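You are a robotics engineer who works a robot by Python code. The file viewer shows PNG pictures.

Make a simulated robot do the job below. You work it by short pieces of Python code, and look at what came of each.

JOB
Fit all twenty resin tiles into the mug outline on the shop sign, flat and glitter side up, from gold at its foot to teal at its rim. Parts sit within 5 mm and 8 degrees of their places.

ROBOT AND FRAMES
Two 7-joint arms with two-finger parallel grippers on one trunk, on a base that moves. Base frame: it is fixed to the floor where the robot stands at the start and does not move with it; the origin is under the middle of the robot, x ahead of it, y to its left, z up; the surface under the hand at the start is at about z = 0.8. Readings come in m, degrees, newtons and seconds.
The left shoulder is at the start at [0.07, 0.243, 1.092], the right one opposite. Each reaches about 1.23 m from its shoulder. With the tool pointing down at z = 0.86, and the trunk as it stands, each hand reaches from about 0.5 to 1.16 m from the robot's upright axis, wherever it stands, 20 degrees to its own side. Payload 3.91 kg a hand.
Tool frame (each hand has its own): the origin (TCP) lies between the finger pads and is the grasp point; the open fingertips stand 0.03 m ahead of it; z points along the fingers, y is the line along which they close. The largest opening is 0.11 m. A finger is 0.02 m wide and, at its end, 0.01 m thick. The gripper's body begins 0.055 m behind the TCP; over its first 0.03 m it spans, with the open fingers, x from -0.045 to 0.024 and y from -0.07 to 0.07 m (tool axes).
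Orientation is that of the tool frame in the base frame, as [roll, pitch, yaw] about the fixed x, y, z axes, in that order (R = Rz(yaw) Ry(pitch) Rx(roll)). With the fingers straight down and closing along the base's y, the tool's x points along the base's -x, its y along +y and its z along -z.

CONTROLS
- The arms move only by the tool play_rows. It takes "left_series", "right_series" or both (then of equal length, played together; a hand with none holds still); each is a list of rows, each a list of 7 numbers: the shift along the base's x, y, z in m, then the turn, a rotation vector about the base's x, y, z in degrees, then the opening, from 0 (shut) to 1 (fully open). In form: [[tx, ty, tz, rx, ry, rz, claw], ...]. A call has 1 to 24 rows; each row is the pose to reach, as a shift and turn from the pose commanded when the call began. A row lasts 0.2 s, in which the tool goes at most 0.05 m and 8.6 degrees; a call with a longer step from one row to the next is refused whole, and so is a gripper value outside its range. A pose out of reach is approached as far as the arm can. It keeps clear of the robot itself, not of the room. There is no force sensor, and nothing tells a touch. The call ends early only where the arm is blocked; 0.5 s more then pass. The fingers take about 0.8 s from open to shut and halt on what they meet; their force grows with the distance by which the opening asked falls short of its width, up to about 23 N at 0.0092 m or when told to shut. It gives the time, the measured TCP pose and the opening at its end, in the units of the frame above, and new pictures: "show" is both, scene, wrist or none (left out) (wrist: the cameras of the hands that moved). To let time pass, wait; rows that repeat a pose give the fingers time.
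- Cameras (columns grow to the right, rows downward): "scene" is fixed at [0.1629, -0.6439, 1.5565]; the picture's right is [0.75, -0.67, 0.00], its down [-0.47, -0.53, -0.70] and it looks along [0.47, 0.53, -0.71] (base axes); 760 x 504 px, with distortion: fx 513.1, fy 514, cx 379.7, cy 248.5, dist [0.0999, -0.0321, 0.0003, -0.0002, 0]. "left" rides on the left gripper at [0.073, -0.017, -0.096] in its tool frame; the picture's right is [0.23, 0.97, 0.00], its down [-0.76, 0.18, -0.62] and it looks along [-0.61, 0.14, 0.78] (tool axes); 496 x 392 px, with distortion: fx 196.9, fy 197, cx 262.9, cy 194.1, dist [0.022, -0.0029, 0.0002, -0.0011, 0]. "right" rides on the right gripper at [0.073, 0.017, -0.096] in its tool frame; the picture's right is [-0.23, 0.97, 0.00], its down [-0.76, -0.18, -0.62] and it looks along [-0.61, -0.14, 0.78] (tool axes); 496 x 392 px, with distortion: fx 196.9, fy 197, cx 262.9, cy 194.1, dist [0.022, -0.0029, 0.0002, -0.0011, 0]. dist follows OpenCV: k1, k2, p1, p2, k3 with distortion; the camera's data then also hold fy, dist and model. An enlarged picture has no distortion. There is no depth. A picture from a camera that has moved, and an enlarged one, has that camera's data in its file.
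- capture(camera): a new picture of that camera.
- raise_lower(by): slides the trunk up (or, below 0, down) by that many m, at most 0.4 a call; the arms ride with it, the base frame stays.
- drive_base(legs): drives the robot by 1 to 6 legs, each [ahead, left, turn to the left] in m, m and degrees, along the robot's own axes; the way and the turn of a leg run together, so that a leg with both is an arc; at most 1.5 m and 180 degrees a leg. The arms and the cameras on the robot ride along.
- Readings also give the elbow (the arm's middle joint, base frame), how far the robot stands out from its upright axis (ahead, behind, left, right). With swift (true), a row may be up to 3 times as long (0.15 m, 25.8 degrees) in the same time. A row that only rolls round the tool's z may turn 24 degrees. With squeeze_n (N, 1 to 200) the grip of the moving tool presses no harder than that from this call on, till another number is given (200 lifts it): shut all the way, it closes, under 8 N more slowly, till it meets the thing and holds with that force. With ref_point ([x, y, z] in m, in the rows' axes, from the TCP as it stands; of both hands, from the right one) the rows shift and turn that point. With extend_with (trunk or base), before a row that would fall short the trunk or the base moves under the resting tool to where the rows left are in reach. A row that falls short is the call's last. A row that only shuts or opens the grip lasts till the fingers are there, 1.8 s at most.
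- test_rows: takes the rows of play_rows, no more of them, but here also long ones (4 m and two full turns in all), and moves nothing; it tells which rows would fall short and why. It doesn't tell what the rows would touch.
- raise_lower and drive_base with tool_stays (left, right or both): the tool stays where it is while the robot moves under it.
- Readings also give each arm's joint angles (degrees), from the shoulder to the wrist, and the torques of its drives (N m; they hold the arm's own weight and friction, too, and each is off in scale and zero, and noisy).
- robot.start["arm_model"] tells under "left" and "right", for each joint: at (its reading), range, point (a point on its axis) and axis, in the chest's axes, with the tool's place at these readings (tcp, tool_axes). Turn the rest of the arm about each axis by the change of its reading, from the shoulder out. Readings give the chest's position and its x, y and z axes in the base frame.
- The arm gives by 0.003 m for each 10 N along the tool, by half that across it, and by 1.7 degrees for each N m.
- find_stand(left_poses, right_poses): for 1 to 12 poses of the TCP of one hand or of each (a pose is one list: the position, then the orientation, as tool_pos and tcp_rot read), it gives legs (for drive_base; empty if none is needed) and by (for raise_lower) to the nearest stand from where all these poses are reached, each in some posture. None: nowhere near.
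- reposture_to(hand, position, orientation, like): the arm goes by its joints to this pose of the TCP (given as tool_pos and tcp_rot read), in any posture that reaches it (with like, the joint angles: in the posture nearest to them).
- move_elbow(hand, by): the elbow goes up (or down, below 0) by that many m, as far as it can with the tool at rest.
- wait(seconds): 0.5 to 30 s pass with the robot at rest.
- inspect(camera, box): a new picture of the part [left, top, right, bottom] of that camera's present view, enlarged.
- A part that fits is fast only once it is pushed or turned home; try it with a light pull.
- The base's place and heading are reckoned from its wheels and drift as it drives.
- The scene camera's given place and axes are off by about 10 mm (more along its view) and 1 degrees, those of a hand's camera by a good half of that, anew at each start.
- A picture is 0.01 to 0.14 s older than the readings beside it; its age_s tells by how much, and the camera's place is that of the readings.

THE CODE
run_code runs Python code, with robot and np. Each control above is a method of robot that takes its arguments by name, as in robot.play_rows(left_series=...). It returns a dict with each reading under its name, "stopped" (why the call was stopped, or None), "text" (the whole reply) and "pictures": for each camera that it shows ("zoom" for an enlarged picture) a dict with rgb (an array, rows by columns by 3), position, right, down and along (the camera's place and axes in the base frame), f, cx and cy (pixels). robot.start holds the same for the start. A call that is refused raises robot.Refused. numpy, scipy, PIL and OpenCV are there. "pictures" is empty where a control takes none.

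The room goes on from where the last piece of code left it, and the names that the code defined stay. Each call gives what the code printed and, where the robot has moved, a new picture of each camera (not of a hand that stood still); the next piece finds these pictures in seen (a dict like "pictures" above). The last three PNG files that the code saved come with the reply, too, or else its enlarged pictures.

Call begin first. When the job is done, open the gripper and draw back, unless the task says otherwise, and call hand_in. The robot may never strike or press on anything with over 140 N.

Request:
begin()

```text
The code runs in /workdir/runs/start0.
clock: 0.0
left_tool_pos: [0.3228, 0.1563, 0.5787]
left_tcp_rot: [-176.3, 7.8, 170.0]
left_width: 0.1097
left_joint angles: [-29.0, 6.9, -13.8, 143.1, 2.5, -105.0, 5.8]
left_joint torques: [-6.07, 1.11, -0.33, 15.21, 0.08, 0.24, 0.0]
left_elbow: [-0.1575, 0.2993, 0.6056]
right_tool_pos: [0.6968, -0.3622, 1.0427]
right_tcp_rot: [180.0, -0.1, -180.0]
right_width: 0.1099
right_joint angles: [73.2, 57.8, -51.8, 111.5, -90.1, 115.3, -129.3]
right_joint torques: [23.85, 10.69, 11.1, 1.43, -0.31, -0.4, -0.18]
right_elbow: [0.3778, -0.6872, 1.0228]
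trunk travel left (down, up): [-0.537, 0.403]
robot x, y, heading: [-0.0016, -0.0025, 0.1]
stands out: [0.762, 0.27, 0.372, 0.785]
chest position: [0.0057, -0.0022, 1.0912]
chest axes: [[1.0, 0.0, -0.0047], [0.0, 1.0, 0.0027], [0.0047, -0.0027, 1.0]]
at 0 s; pictures: scene, right, left
```

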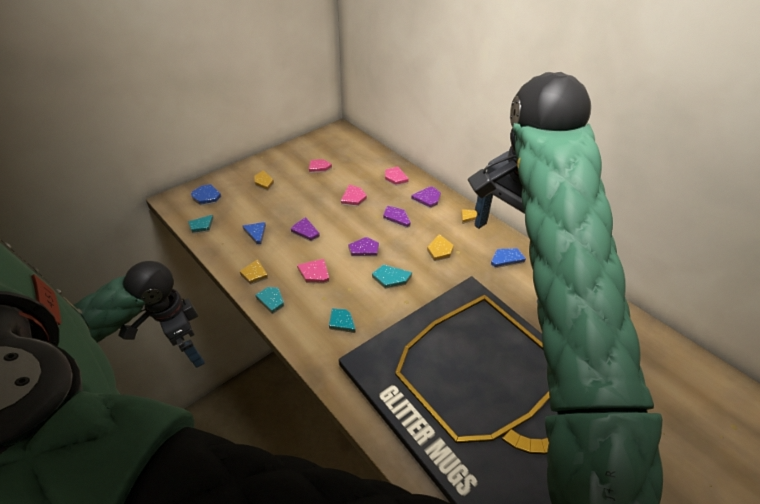

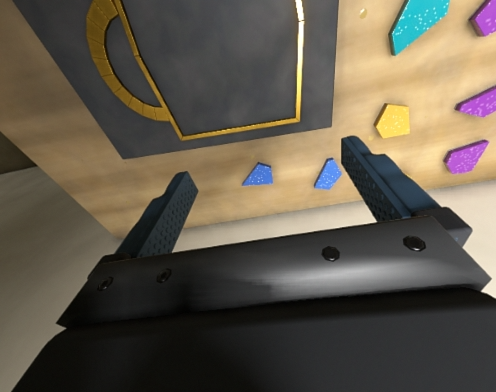

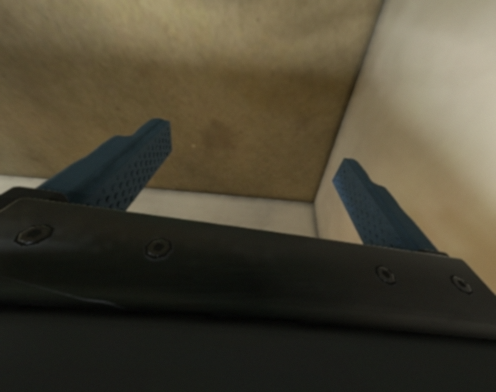

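```python
import time, json
s=robot.start
print(s.keys())
for k,v in s['pictures'].items():
    print(k,{a:(b if a!='rgb' else b.shape) for a,b in v.items()})
print(s['arm_model'])
r=robot.inspect(camera='scene',box=[170,140,400,345])
print(r['text'])
print({a:(b if a!='rgb' else b.shape) for a,b in r['pictures']['zoom'].items()})
r=robot.inspect(camera='scene',box=[330,140,560,345])
r=robot.inspect(camera='scene',box=[330,260,600,504])
```

```text
dict_keys(['stopped', 'text', 'clock', 'left_tool_pos', 'left_tcp_rot', 'left_width', 'left_joint angles', 'left_joint torques', 'left_elbow', 'right_tool_pos', 'right_tcp_rot', 'right_width', 'right_joint angles', 'right_joint torques', 'right_elbow', 'trunk travel left (down, up)', 'robot x, y, heading', 'stands out', 'chest position', 'chest axes', 'pictures', 'arm_model'])
scene {'position': array([ 0.1629, -0.6439,  1.5565]), 'right': array([ 0.7464, -0.6655,  0.    ]), 'down': array([-0.4724, -0.5298, -0.7044]), 'along': array([ 0.4688,  0.5257, -0.7098]), 'f': 513.1, 'cx': 379.7, 'cy': 248.5, 'fy': 514.0, 'dist': array([ 0.0999, -0.0321,  0.0003, -0.0002,  0.    ]), 'model': 'radial', 'age_s': 0.038, 'rgb': (504, 760, 3)}
right {'position': array([ 0.6233, -0.3447,  1.1373]), 'right': array([ 2.275e-01,  9.738e-01, -1.000e-04]), 'down': array([ 0.7627, -0.1782,  0.6218]), 'along': array([ 0.6054, -0.1416, -0.7832]), 'f': 196.9, 'cx': 262.9, 'cy': 194.1, 'fy': 197.0, 'dist': array([ 0.022 , -0.0029,  0.0002, -0.0011,  0.    ]), 'model': 'radial', 'age_s': 0.042, 'rgb': (392, 496, 3)}
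left {'position': array([0.2386, 0.1612, 0.6638]), 'right': array([-0.0433,  0.9946, -0.094 ]), 'down': array([0.7002, 0.0973, 0.7074]), 'along': array([ 0.7127, -0.0352, -0.7006]), 'f': 196.9, 'cx': 262.9, 'cy': 194.1, 'fy': 197.0, 'dist': array([ 0.022 , -0.0029,  0.0002, -0.0011,  0.    ]), 'model': 'radial', 'age_s': 0.04, 'rgb': (392, 496, 3)}
{'left': {'at': [-29.0, 6.94, -13.76, 143.12, 2.48, -105.03, 5.82], 'range': [[-66.0, 170.0], [-23.0, 147.0], [-147.0, 147.0], [2.0, 144.0], [-164.0, 164.0], [-115.0, 115.0], [-172.0, 172.0]], 'point': [[0.0649, 0.1588, 0.0006], [0.0649, 0.2454, 0.0004], [-0.0125, 0.2646, -0.1409], [-0.1621, 0.3007, -0.4888], [-0.0065, 0.2584, -0.4586], [0.2937, 0.1778, -0.3224], [0.3009, 0.1727, -0.3767]], 'axis': [[0.0, -1.0, 0.0027], [0.8769, -0.0013, -0.4807], [0.4772, -0.1186, 0.8708], [-0.265, -0.9642, 0.0139], [-0.8846, 0.2373, -0.4015], [-0.2813, -0.9581, 0.0535], [-0.1299, 0.0933, 0.9871]], 'slides': [False, False, False, False, False, False, False], 'tcp': [0.3184, 0.1601, -0.5099], 'tool_axes': [[-0.9744, 0.1722, -0.1445], [0.1834, 0.9806, -0.0686], [0.1299, -0.0933, -0.9871]]}, 'right': {'at': [73.21, 57.77, -51.81, 111.5, -90.06, 115.32, -129.34], 'range': [[-66.0, 170.0], [-23.0, 147.0], [-147.0, 147.0], [2.0, 144.0], [-164.0, 164.0], [-115.0, 115.0], [-172.0, 172.0]], 'point': [[0.0649, -0.153, 0.0014], [0.0649, -0.2396, 0.0017], [0.1478, -0.3769, -0.0226], [0.3715, -0.6817, -0.0642], [0.4912, -0.5932, 0.0047], [0.6845, -0.3552, 0.1504], [0.6849, -0.3554, 0.0954]], 'axis': [[0.0, -1.0, 0.0027], [-0.2844, -0.0025, -0.9587], [0.5113, -0.8463, -0.1494], [-0.2778, -0.3273, 0.9032], [0.5693, 0.7012, 0.4292], [-0.7735, 0.6338, -0.0095], [0.0085, -0.0046, -1.0]], 'slides': [False, False, False, False, False, False, False], 'tcp': [0.6861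, -0.356, -0.0396], 'tool_axes': [[-1.0, -0.0001, -0.0085], [-0.0001, 1.0, -0.0046], [0.0085, -0.0046, -1.0]]}}
2.48 times; it has an f, cx and cy of its own
{'position': array([ 0.1629, -0.6439,  1.5565]), 'right': array([ 0.7464, -0.6655,  0.    ]), 'down': array([-0.4724, -0.5298, -0.7044]), 'along': array([ 0.4688,  0.5257, -0.7098]), 'f': 1270.3, 'cx': 610.4, 'cy': 266.9, 'age_s': 0.038, 'rgb': (505, 760, 3)}
at 0 s; pictures: 002_zoom.png, 003_zoom.png, 004_zoom.png
```

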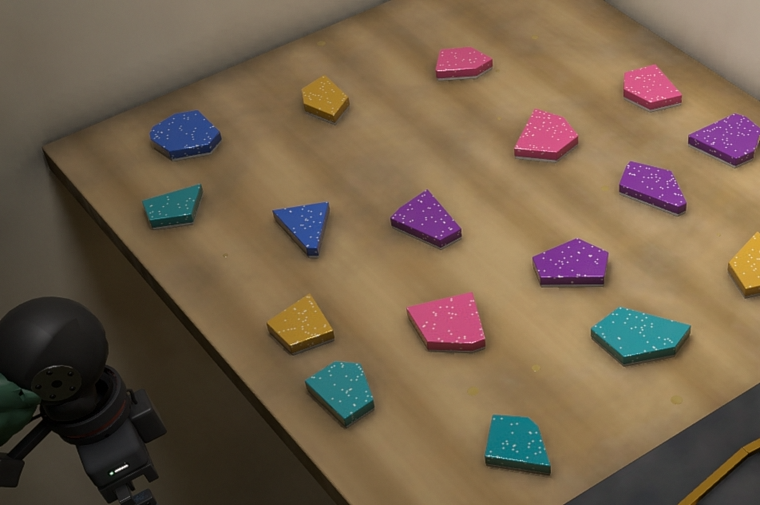

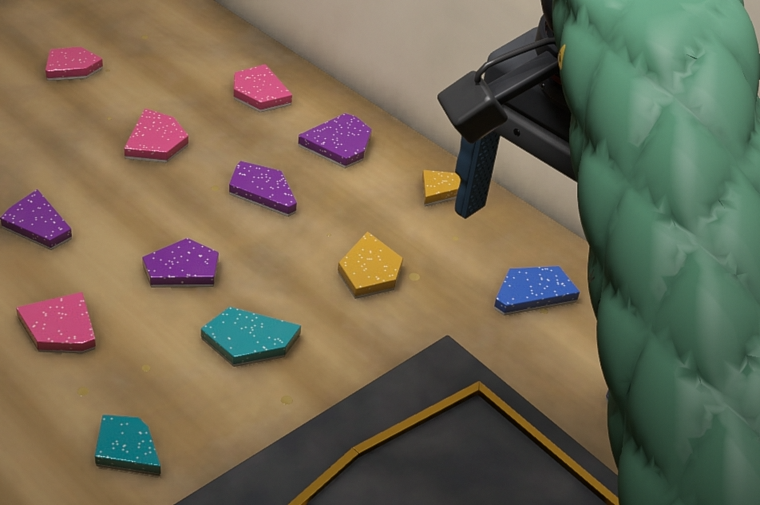

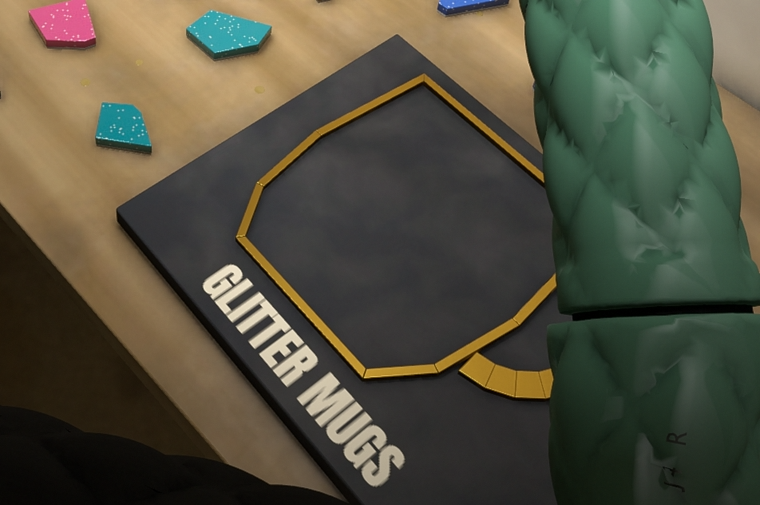

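```python
import cv2, pickle, os
from scipy.spatial.transform import Rotation as Rot
from PIL import Image
np.set_printoptions(precision=4,suppress=True,linewidth=150)
def Rm(rpy): return Rot.from_euler('xyz',rpy,degrees=True).as_matrix()
def rpy(R): return Rot.from_matrix(R).as_euler('xyz',degrees=True)
def camR(p): return np.array([p['right'],p['down'],p['along']],float).T
def Kof(p): return np.array([[p['f'],0,p['cx']],[0,p.get('fy',p['f']),p['cy']],[0,0,1.]])
def rays(p,uv):
    uv=np.asarray(uv,float).reshape(-1,1,2)
    d=p.get('dist',None)
    n=cv2.undistortPoints(uv,Kof(p),None if d is None else np.asarray(d,float)).reshape(-1,2)
    return np.c_[n,np.ones(len(n))]@camR(p).T
def onplane(p,uv,z):
    r=rays(p,uv); o=np.asarray(p['position'],float)
    return o+r*((z-o[2])/r[:,2])[:,None]
def proj(p,X):
    X=np.asarray(X,float).reshape(-1,3)
    c=(X-p['position'])@camR(p)
    d=p.get('dist',None)
    uv,_=cv2.projectPoints(c,np.zeros(3),np.zeros(3),Kof(p),None if d is None else np.asarray(d,float))
    return uv.reshape(-1,2)
sc=s['pictures']['scene']
pts={'b':(206,193),'g':(263,179),'p':(319,165),'p2':(396,175),'p3':(353,195),'u':(426,196),'u2':(396,215),'t':(201,223),'b2':(255,231),'u3':(305,228),'u4':(364,246),'g2':(440,246),'g3':(469,215),'b3':(507,257),'g4':(254,270),'p4':(314,270),'t2':(391,275),'t3':(270,298),'t4':(341,319),
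'tabA':(148,201),'tabB':(342,121),'tabC':(400,470),'tabD':(760,385),'sgnA':(339,360),'sgnB':(472,277),'m1':(486,296),'m2':(397,373),'m3':(458,440)}
for k,v in pts.items(): print(k,onplane(sc,v,0.81)[0])
rc=s['pictures']['right']
for v in [(258,174),(328,174),(392,120),(299,122),(182,139),(122,158),(331,127)]: print(v,onplane(rc,v,0.81)[0])
print([a for a in dir(robot) if not a.startswith('_')])
```

```text
b [0.48   0.3029 0.81  ]
g [0.6042 0.2628 0.81  ]
p [0.7359 0.2204 0.81  ]
p2 [0.8489 0.067  0.81  ]
p3 [0.7248 0.0777 0.81  ]
u [ 0.8465 -0.0357  0.81  ]
u2 [ 0.7513 -0.0378  0.81  ]
t [0.4228 0.2193 0.81  ]
b2 [0.4943 0.1227 0.81  ]
u3 [0.5781 0.0606 0.81  ]
u4 [ 0.6366 -0.0641  0.81  ]
g2 [ 0.7533 -0.1682  0.81  ]
g3 [ 0.87  -0.144  0.81 ]
b3 [ 0.8305 -0.2788  0.81  ]
g4 [0.433  0.0285 0.81  ]
p4 [ 0.5201 -0.0495  0.81  ]
t2 [ 0.624  -0.1599  0.81  ]
t3 [ 0.4173 -0.0518  0.81  ]
t4 [ 0.4852 -0.1779  0.81  ]
tabA [0.3721 0.36   0.81  ]
tabB [0.9019 0.3375 0.81  ]
tabC [ 0.3834 -0.44    0.81  ]
tabD [ 0.9005 -0.7113  0.81  ]
sgnA [ 0.4297 -0.2421  0.81  ]
sgnB [ 0.7377 -0.2679  0.81  ]
m1 [ 0.7212 -0.3164  0.81  ]
m2 [ 0.4855 -0.3249  0.81  ]
m3 [ 0.4772 -0.4657  0.81  ]
(258, 174) [ 0.8251 -0.4018  0.81  ]
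(328, 174) [ 0.8564 -0.2681  0.81  ]
(392, 120) [ 0.7746 -0.1649  0.81  ]
(299, 122) [ 0.7428 -0.3118  0.81  ]
(182, 139) [ 0.7262 -0.5123  0.81  ]
(122, 158) [ 0.7353 -0.636   0.81  ]
(331, 127) [ 0.7632 -0.2609  0.81  ]
['Refused', 'start']
at 0 s; pictures: none, as the robot has not moved
```

```python
RD=Rm([180,0,180])
def Rz(a): return Rot.from_euler('z',a,degrees=True).as_matrix()
def Ry(a): return Rot.from_euler('y',a,degrees=True).as_matrix()
def Rx(a): return Rot.from_euler('x',a,degrees=True).as_matrix()
ST={'last':s}
CMD={'right':[np.array(s['right_tool_pos'],float),Rm(s['right_tcp_rot']),1.0],'left':[np.array(s['left_tool_pos'],float),Rm(s['left_tcp_rot']),1.0]}
def row(p,R,c,hand='right'):
    p0,R0,_=CMD[hand]
    return list(map(float,np.r_[np.asarray(p)-p0,Rot.from_matrix(R@R0.T).as_rotvec(degrees=True),c]))
def test(p,R,hand='right'):
    r=robot.test_rows(**{hand+'_series':[row(p,R,1.0,hand)]})
    return r
for p,R in [([0.6,-0.41,0.85],RD),([0.48,-0.41,0.85],RD),([0.42,-0.05,0.85],RD),([0.42,0.22,0.85],RD),([0.48,0.30,0.85],RD),([0.85,0.07,0.85],RD),([0.6,-0.41,1.0],Ry(20)@RD),([0.55,0.1,1.0],Ry(20)@RD)]:
    r=test(p,R); print(p,r['text'])
print(r.keys())
print(s['right_tool_pos'],s['right_tcp_rot'])
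```

```text
[0.6, -0.41, 0.85] every row is in reach
[0.48, -0.41, 0.85] every row is in reach
[0.42, -0.05, 0.85] every row is in reach
[0.42, 0.22, 0.85] every row is in reach
[0.48, 0.3, 0.85] every row is in reach
[0.85, 0.07, 0.85] every row is in reach
[0.6, -0.41, 1.0] every row is in reach
[0.55, 0.1, 1.0] every row is in reach
dict_keys(['stopped', 'text', 'every row is in reach', 'pictures'])
[0.6968, -0.3622, 1.0427] [180.0, -0.1, -180.0]
at 0 s; pictures: scene
```

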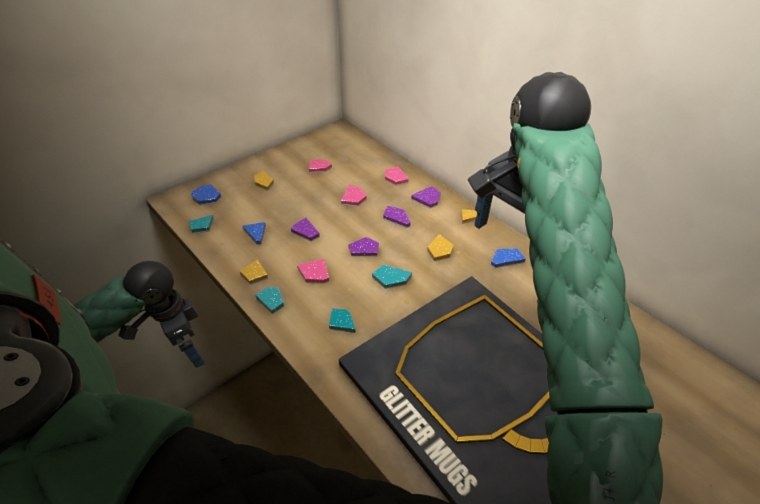

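```python
from scipy.spatial.transform import Slerp
LOG=[]
def meas(r=None,hand='right'):
    r=r or ST['last']
    return np.array(r[hand+'_tool_pos'],float),Rm(r[hand+'_tcp_rot'])
def play(poses,hand='right',show=None,**kw):
    out=None
    for i in range(0,len(poses),24):
        ch=poses[i:i+24]
        rows=[row(p,R,c,hand) for p,R,c in ch]
        a={hand+'_series':rows}; a.update(kw)
        if show: a['show']=show
        out=robot.play_rows(**a); ST['last']=out
        if out['stopped']:
            print('STOPPED',out['stopped']); print(out['text'])
            p,R=meas(out,hand); CMD[hand]=[p,R,ch[-1][2]]
            raise RuntimeError('stopped')
        CMD[hand]=[np.array(ch[-1][0],float),ch[-1][1],ch[-1][2]]
    return out
def path(p0,R0,p,R,c,step=0.04,ang=7.5):
    p=np.asarray(p,float); rv=Rot.from_matrix(R@R0.T).as_rotvec()
    n=max(1,int(np.ceil(max(np.linalg.norm(p-p0)/step,np.degrees(np.linalg.norm(rv))/ang))))
    return [(p0+(p-p0)*k/n,Rot.from_rotvec(rv*k/n).as_matrix()@R0,c) for k in range(1,n+1)]
def move(p=None,R=None,c=None,hand='right',step=0.04,ang=7.5,hold=0,**kw):
    p0,R0,c0=CMD[hand]
    p=p0 if p is None else p; R=R0 if R is None else R; c=c0 if c is None else c
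    ps=path(p0,R0,p,R,c,step,ang); ps+= [ps[-1]]*hold
    return play(ps,hand,**kw)
def st(hand='right'):
    r=ST['last']; p,R=meas(r,hand)
    print('t',r['clock'],'pos',p,'rot',r[hand+'_tcp_rot'],'w',r[hand+'_width'],'err',(p-CMD[hand][0])*1000,Rot.from_matrix(R@CMD[hand][1].T).as_rotvec(degrees=True).round(2),'q',r[hand+'_joint angles'],'elb',r[hand+'_elbow'],'chest',r['chest position'],'base',r['robot x, y, heading'])
t0=time.time()
r=move([0.56,-0.43,1.0],Ry(15)@RD); st(); print(time.time()-t0)
print(r['text'])
t0=time.time()
c=robot.capture(camera='right'); print(time.time()-t0); print(c['text'],c.keys())
t0=time.time()
z=robot.inspect(camera='right',box=[124,0,372,196]); print(time.time()-t0); print(z['text'])
print({a:(b if a!='rgb' else b.shape) for a,b in z['pictures']['zoom'].items()})
```

```text
t 1.9 pos [ 0.5572 -0.4283  1.0017] rot [-179.9, -15.0, -179.8] w 0.1099 err [-2.8  1.7  1.7] [-0.1  -0.    0.23] q [80.5, 74.8, -67.5, 121.9, -73.6, 112.5, -129.5] elb [0.2448, -0.7547, 1.0785] chest [0.003, -0.0039, 1.09] base [-0.0016, -0.0025, 0.1]
0.7825510501861572
clock: 1.9
left_tool_pos: [0.3226, 0.1563, 0.5789]
left_tcp_rot: [-176.4, 7.8, 169.9]
left_width: 0.1097
left_joint angles: [-28.9, 6.9, -13.7, 143.0, 2.5, -105.1, 5.7]
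left_joint torques: [-5.58, 1.45, -0.11, 15.09, 0.17, 0.31, 0.0]
left_elbow: [-0.1575, 0.2993, 0.6056]
right_tool_pos: [0.5572, -0.4283, 1.0017]
right_tcp_rot: [-179.9, -15.0, -179.8]
right_width: 0.1099
right_joint angles: [80.5, 74.8, -67.5, 121.9, -73.6, 112.5, -129.5]
right_joint torques: [15.92, 6.07, 10.83, -0.22, -0.02, 0.14, -0.13]
right_elbow: [0.2448, -0.7547, 1.0785]
right joints allow a turn about the tool's z of: [300.0, -40.0]
trunk travel left (down, up): [-0.537, 0.403]
robot x, y, heading: [-0.0016, -0.0025, 0.1]
stands out: [0.67, 0.27, 0.371, 0.848]
chest position: [0.003, -0.0039, 1.09]
chest axes: [[1.0, -0.0002, -0.0036], [0.0002, 1.0, 0.0032], [0.0036, -0.0032, 1.0]]
0.8412492275238037
taken dict_keys(['stopped', 'text', 'taken', 'pictures'])
0.44438958168029785
2.02 times; it has an f, cx and cy of its own
{'position': array([ 0.5114, -0.4114,  1.1126]), 'right': array([ 0.2175,  0.9742, -0.0605]), 'down': array([ 0.897 , -0.1751,  0.4058]), 'along': array([ 0.3848, -0.1424, -0.912 ]), 'f': 396.8, 'cx': 276.7, 'cy': 384.0, 'age_s': 0.026, 'rgb': (388, 496, 3)}
at 2 s; pictures: scene, right, 016_zoom.png
```

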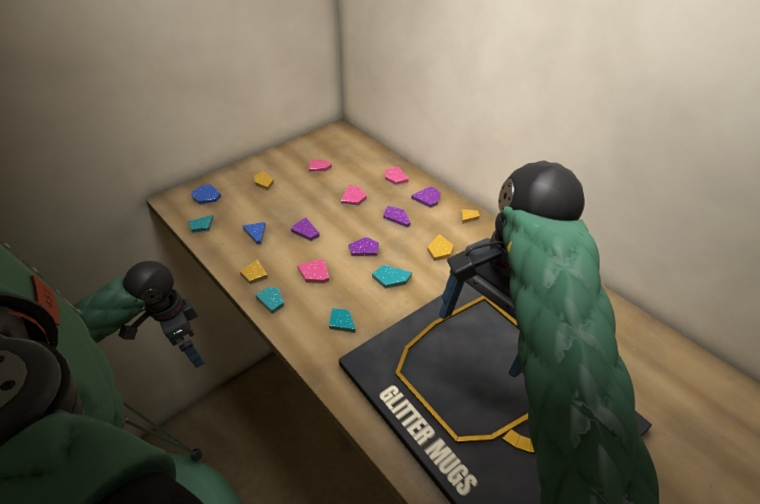

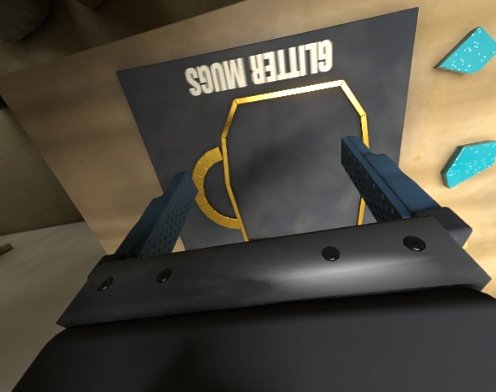

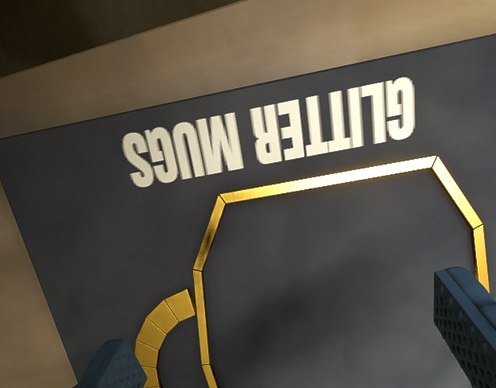

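```python
def stitch(zs,F=None,lim=None):
    if F is None: F=float(np.mean([z['f'] for z in zs]))
    if lim is None:
        x0=min((0-z['cx'])/z['f'] for z in zs); x1=max((z['rgb'].shape[1]-1-z['cx'])/z['f'] for z in zs)
        y0=min((0-z['cy'])/z['f'] for z in zs); y1=max((z['rgb'].shape[0]-1-z['cy'])/z['f'] for z in zs)
    else: x0,x1,y0,y1=lim
    W=int((x1-x0)*F)+1;H=int((y1-y0)*F)+1; cx=-x0*F; cy=-y0*F
    acc=np.zeros((H,W,3),np.float32); ws=np.zeros((H,W),np.float32)
    for z in zs:
        k=F/z['f']; M=np.array([[k,0,cx-k*z['cx']],[0,k,cy-k*z['cy']]])
        h,w=z['rgb'].shape[:2]
        wt=np.minimum(np.minimum(np.arange(w),np.arange(w)[::-1])[None,:],np.minimum(np.arange(h),np.arange(h)[::-1])[:,None]).astype(np.float32)
        wt=np.clip(wt-1,0,12)
        im=cv2.warpAffine(z['rgb'].astype(np.float32),M,(W,H),flags=cv2.INTER_CUBIC,borderMode=cv2.BORDER_REPLICATE)
        ww=cv2.warpAffine(wt,M,(W,H),flags=cv2.INTER_LINEAR)
        acc+=im*ww[...,None]; ws+=ww
    rgb=np.clip(acc/np.maximum(ws,1e-6)[...,None],0,255).astype(np.uint8)
    z=zs[0]
    return dict(rgb=rgb,f=F,cx=cx,cy=cy,position=np.array(z['position']),right=np.array(z['right']),down=np.array(z['down']),along=np.array(z['along']),valid=ws>0.5)
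def hires(camera='right',box=(0,0,496,250),bw=124,ov=8):
    asp=392/496 if camera!='scene' else 504/760
    bh=int(round(bw*asp))
    def starts(a,b,w):
        if b-a<=w: return [int(round((a+b-w)/2))]
        n=int(np.ceil((b-a-ov)/(w-ov))); return [int(round(v)) for v in np.linspace(a,b-w,n)]
    WW,HH=(496,392) if camera!='scene' else (760,504)
    zs=[]
    for y in starts(box[1],box[3],bh):
        for x in starts(box[0],box[2],bw):
            x=min(max(x,0),WW-bw); y=min(max(y,0),HH-bh)
            zs.append(robot.inspect(camera=camera,box=[x,y,x+bw,y+bh])['pictures']['zoom'])
    o=stitch(zs); o['reading']={k:v for k,v in ST['last'].items() if k not in('pictures','text')}
    return o
def save(im,name):
    Image.fromarray(im if isinstance(im,np.ndarray) else im['rgb']).save(name)
def wait(t=0.5):
    r=robot.wait(seconds=t); ST['last']=r; return r
for i in range(3): wait(); st()
move([0.55,-0.43,1.03],Ry(5)@RD); st()
for i in range(3): wait(); st()
t0=time.time(); h=hires(); print(time.time()-t0,h['rgb'].shape,h['f'],h['position']); save(h,'h.png')
```

```text
t 2.4 pos [ 0.5575 -0.4283  1.0014] rot [-179.9, -15.0, -179.8] w 0.1099 err [-2.5  1.7  1.4] [-0.1  -0.    0.23] q [80.4, 74.8, -67.5, 121.9, -73.6, 112.5, -129.5] elb [0.2452, -0.7523, 1.0772] chest [0.0031, -0.0039, 1.09] base [-0.0016, -0.0025, 0.1]
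t 2.9 pos [ 0.5575 -0.4282  1.0014] rot [-179.9, -15.0, -179.8] w 0.1099 err [-2.5  1.8  1.4] [-0.1  -0.    0.23] q [80.4, 74.8, -67.5, 121.9, -73.6, 112.5, -129.5] elb [0.2452, -0.7523, 1.0772] chest [0.0031, -0.0038, 1.09] base [-0.0016, -0.0025, 0.1]
t 3.5 pos [ 0.5575 -0.4283  1.0014] rot [-179.9, -15.0, -179.8] w 0.1099 err [-2.5  1.7  1.4] [-0.1  -0.    0.23] q [80.4, 74.8, -67.5, 121.9, -73.6, 112.5, -129.5] elb [0.2452, -0.7523, 1.0772] chest [0.0031, -0.0038, 1.09] base [-0.0016, -0.0025, 0.1]
t 4.3 pos [ 0.5472 -0.4286  1.0321] rot [179.8, -4.9, -179.8] w 0.1099 err [-2.8  1.4  2.1] [ 0.2  -0.1   0.18] q [81.9, 77.8, -64.3, 126.0, -77.0, 108.4, -130.0] elb [0.2182, -0.7631, 1.0878] chest [0.0026, -0.0039, 1.09] base [-0.0016, -0.0025, 0.1]
t 4.8 pos [ 0.5467 -0.4287  1.0323] rot [179.8, -5.0, -179.9] w 0.1099 err [-3.3  1.3  2.3] [0.2  0.   0.08] q [81.9, 77.9, -64.3, 126.0, -76.9, 108.4, -130.0] elb [0.2143, -0.761, 1.0909] chest [0.0027, -0.0039, 1.09] base [-0.0016, -0.0025, 0.1]
t 5.3 pos [ 0.5469 -0.4287  1.0322] rot [179.8, -5.0, -179.9] w 0.1099 err [-3.1  1.3  2.2] [0.2  0.   0.08] q [81.9, 77.8, -64.3, 126.0, -76.9, 108.4, -130.0] elb [0.2143, -0.761, 1.0909] chest [0.0028, -0.0039, 1.09] base [-0.0016, -0.0025, 0.1]
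t 5.8 pos [ 0.5469 -0.4287  1.0322] rot [179.8, -5.0, -179.9] w 0.1099 err [-3.1  1.3  2.2] [0.2  0.   0.08] q [81.9, 77.8, -64.3, 126.0, -76.9, 108.4, -130.0] elb [0.2143, -0.761, 1.0909] chest [0.0028, -0.0039, 1.09] base [-0.0016, -0.0025, 0.1]
9.30864953994751 (988, 1948, 3) 788.3133333333333 [ 0.4835 -0.4125  1.1334]
at 6 s; pictures: scene, right, h.png
```

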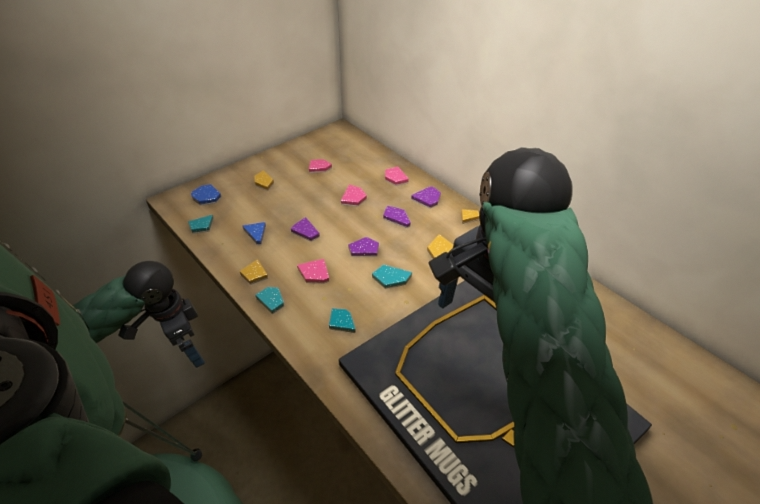

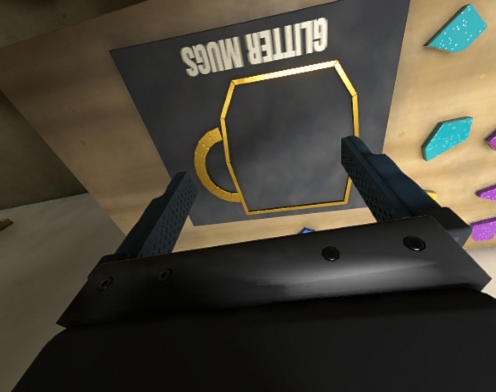

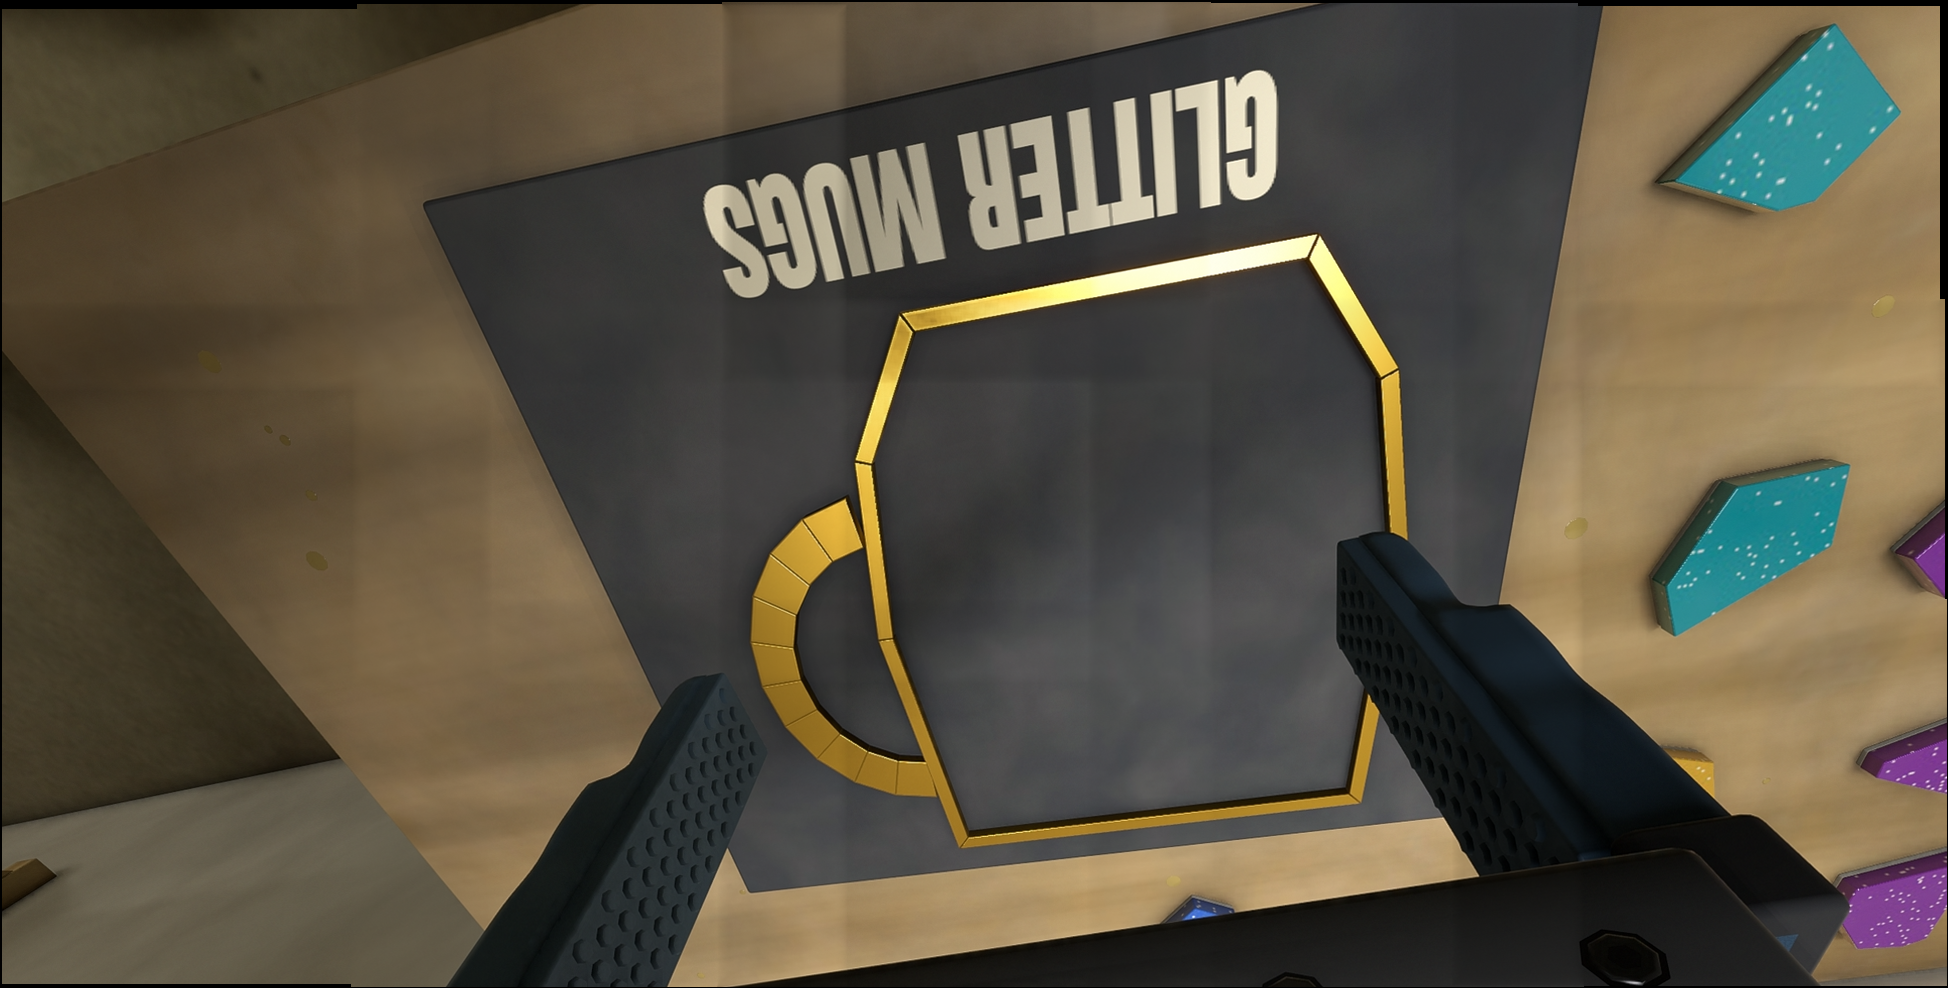

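```python
V=[h]
def ori(yaw=0,tilt=0): return Rz(yaw)@Ry(tilt)@RD
def view(p,yaw=0,tilt=0,**kw):
    move(p,ori(yaw,tilt)); wait(0.7); wait(0.5); st()
    o=hires(**kw); V.append(o); return o
a=view([0.50,-0.15,0.97],0,10); save(a,'a.png')
b=view([0.49,0.04,0.97],0,10); save(b,'b.png')
c=view([0.49,0.21,0.97],0,10); save(c,'c.png')
```

```text
t 9.7 pos [ 0.4995 -0.1484  0.972 ] rot [179.9, -9.8, 180.0] w 0.1099 err [-0.5  1.6  2. ] [ 0.1  -0.2  -0.02] q [82.5, 49.2, -71.9, 134.5, -75.0, 102.8, -92.8] elb [0.4462, -0.6319, 1.054] chest [0.0046, -0.0022, 1.0894] base [-0.0016, -0.0025, 0.1]
t 12.9 pos [0.4893 0.0406 0.9713] rot [180.0, -9.8, 180.0] w 0.1099 err [-0.7  0.6  1.3] [ 0.  -0.2 -0. ] q [85.5, 25.9, -76.8, 126.9, -77.0, 99.4, -77.4] elb [0.5706, -0.4466, 1.0607] chest [0.0056, -0.0006, 1.0912] base [-0.0016, -0.0025, 0.1]
t 15.7 pos [0.4888 0.2122 0.9708] rot [180.0, -9.9, 180.0] w 0.1099 err [-1.2  2.2  0.8] [ 0.  -0.1 -0. ] q [86.6, 7.0, -79.2, 112.7, -79.9, 98.1, -73.0] elb [0.6078, -0.2701, 1.068] chest [0.0059, 0.0007, 1.0917] base [-0.0016, -0.0025, 0.1]
at 16 s; pictures: scene, right, a.png, b.png, c.png
```

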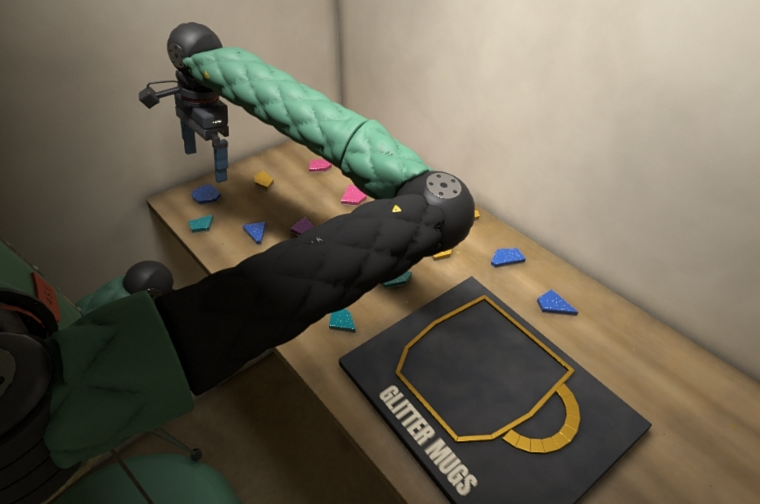

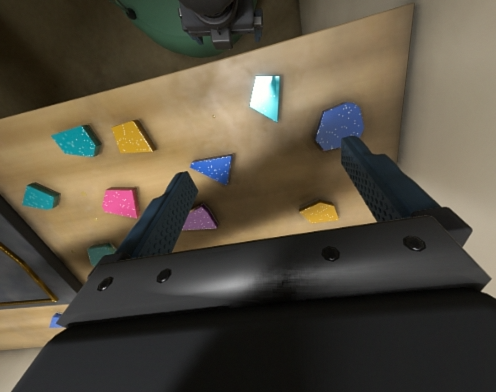

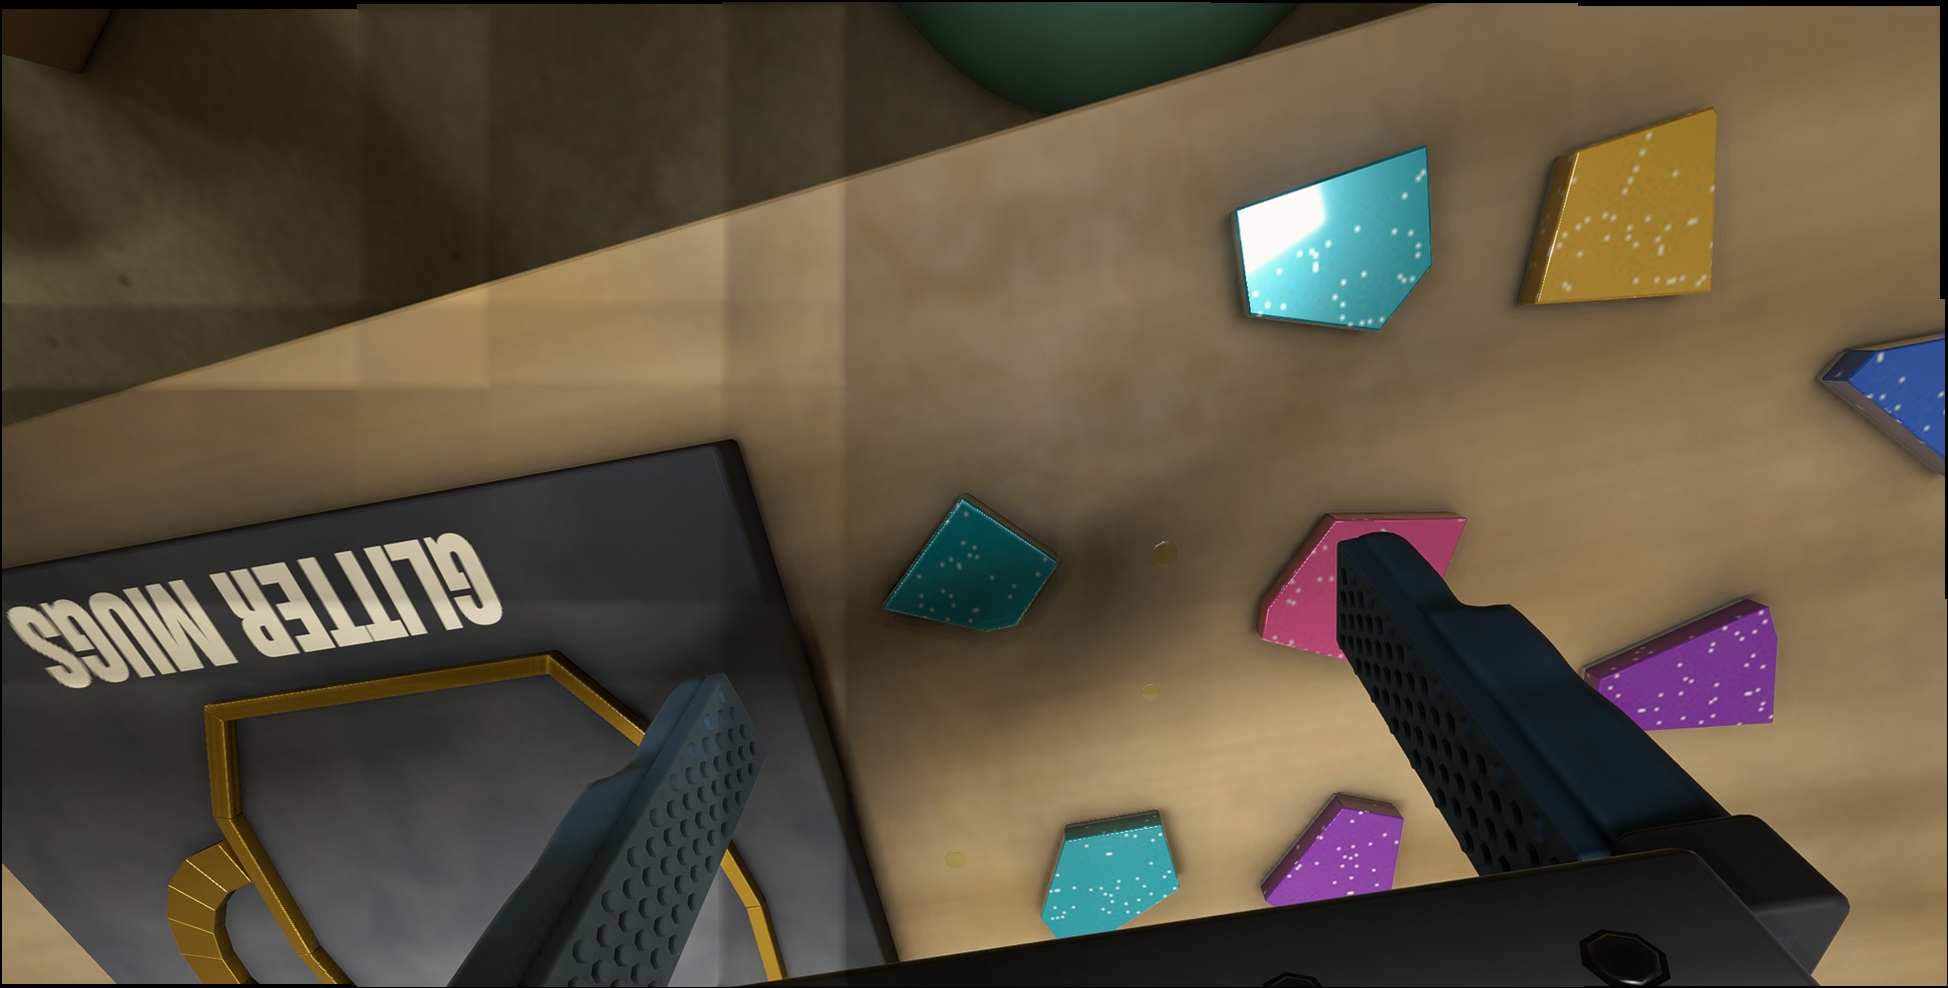

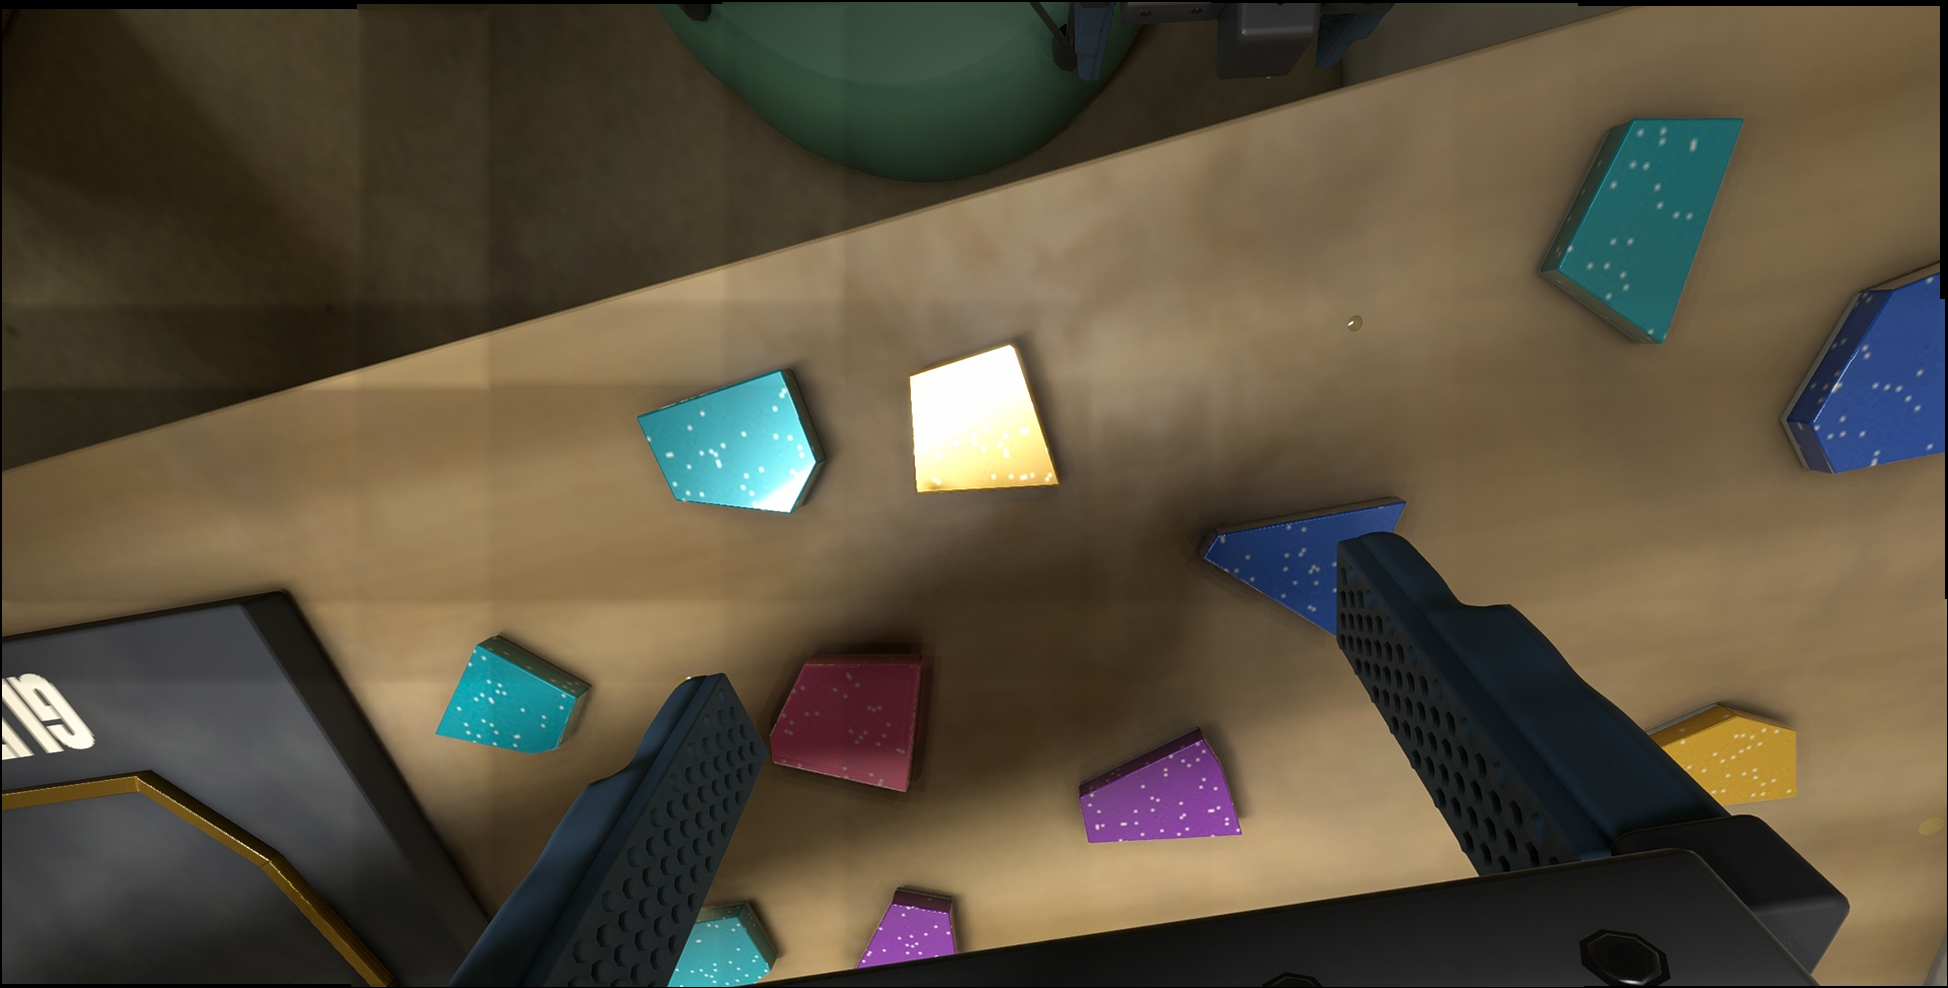

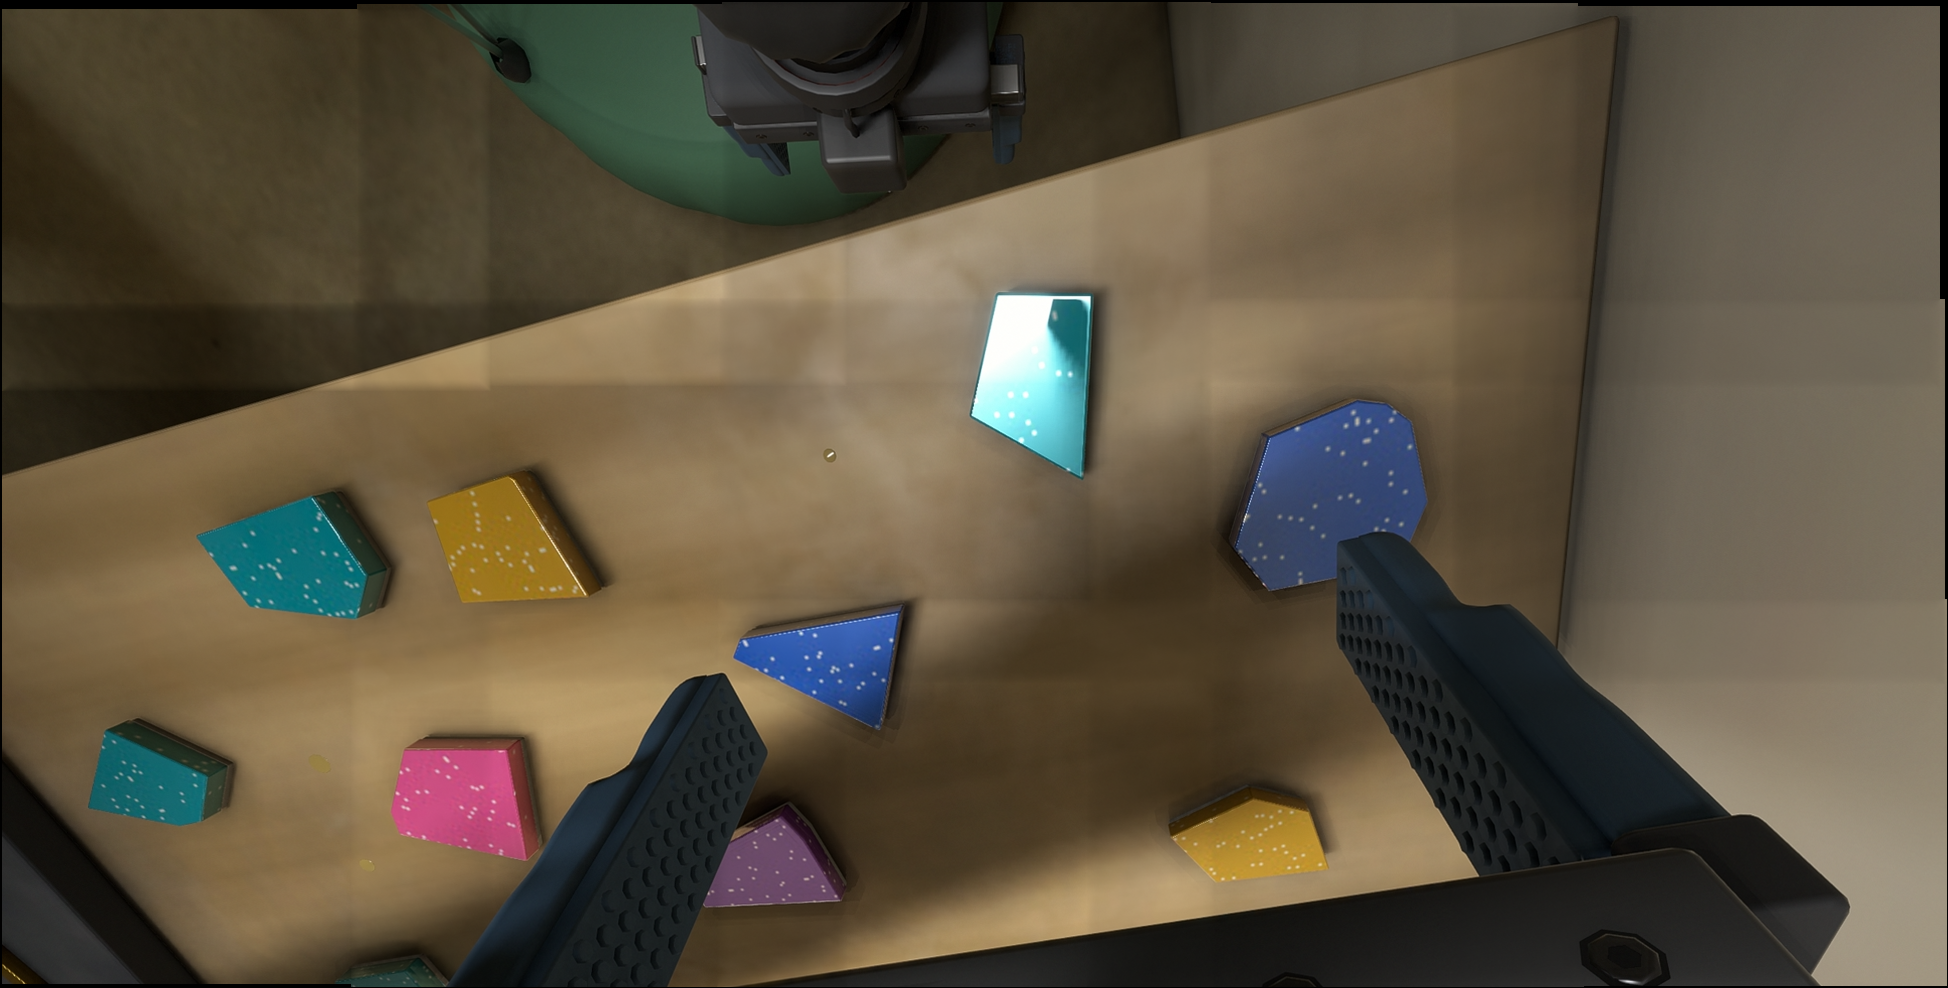

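```python
a=view([0.66,0.19,0.97],0,10); save(a,'a.png')
b=view([0.64,0.0,0.97],0,10); save(b,'b.png')
c=view([0.66,-0.15,0.97],0,10); save(c,'c.png')
```

```text
t 19.0 pos [0.6593 0.1916 0.9711] rot [180.0, -9.9, 180.0] w 0.1099 err [-0.7  1.6  1.1] [ 0.  -0.1 -0. ] q [89.9, 10.0, -82.2, 95.5, -79.8, 98.3, -93.0] elb [0.6111, -0.2989, 1.0982] chest [0.0068, -0.0001, 1.0914] base [-0.0016, -0.0025, 0.1]
t 22.4 pos [0.6383 0.0031 0.9717] rot [180.0, -9.9, 180.0] w 0.1099 err [-1.7  3.1  1.7] [ 0.  -0.1 -0. ] q [88.6, 29.9, -80.3, 111.7, -78.3, 99.9, -96.5] elb [0.5593, -0.4803, 1.0866] chest [0.0048, 0.0004, 1.0922] base [-0.0016, -0.0025, 0.1]
t 24.9 pos [ 0.6574 -0.1508  0.9733] rot [179.8, -9.7, 179.9] w 0.1099 err [-2.6 -0.8  3.3] [ 0.2  -0.3  -0.13] q [88.8, 45.0, -80.3, 114.5, -78.0, 101.5, -108.7] elb [0.4775, -0.6005, 1.0912] chest [0.0052, -0.0021, 1.0919] base [-0.0016, -0.0025, 0.1]
at 25 s; pictures: scene, right, a.png, b.png, c.png
```

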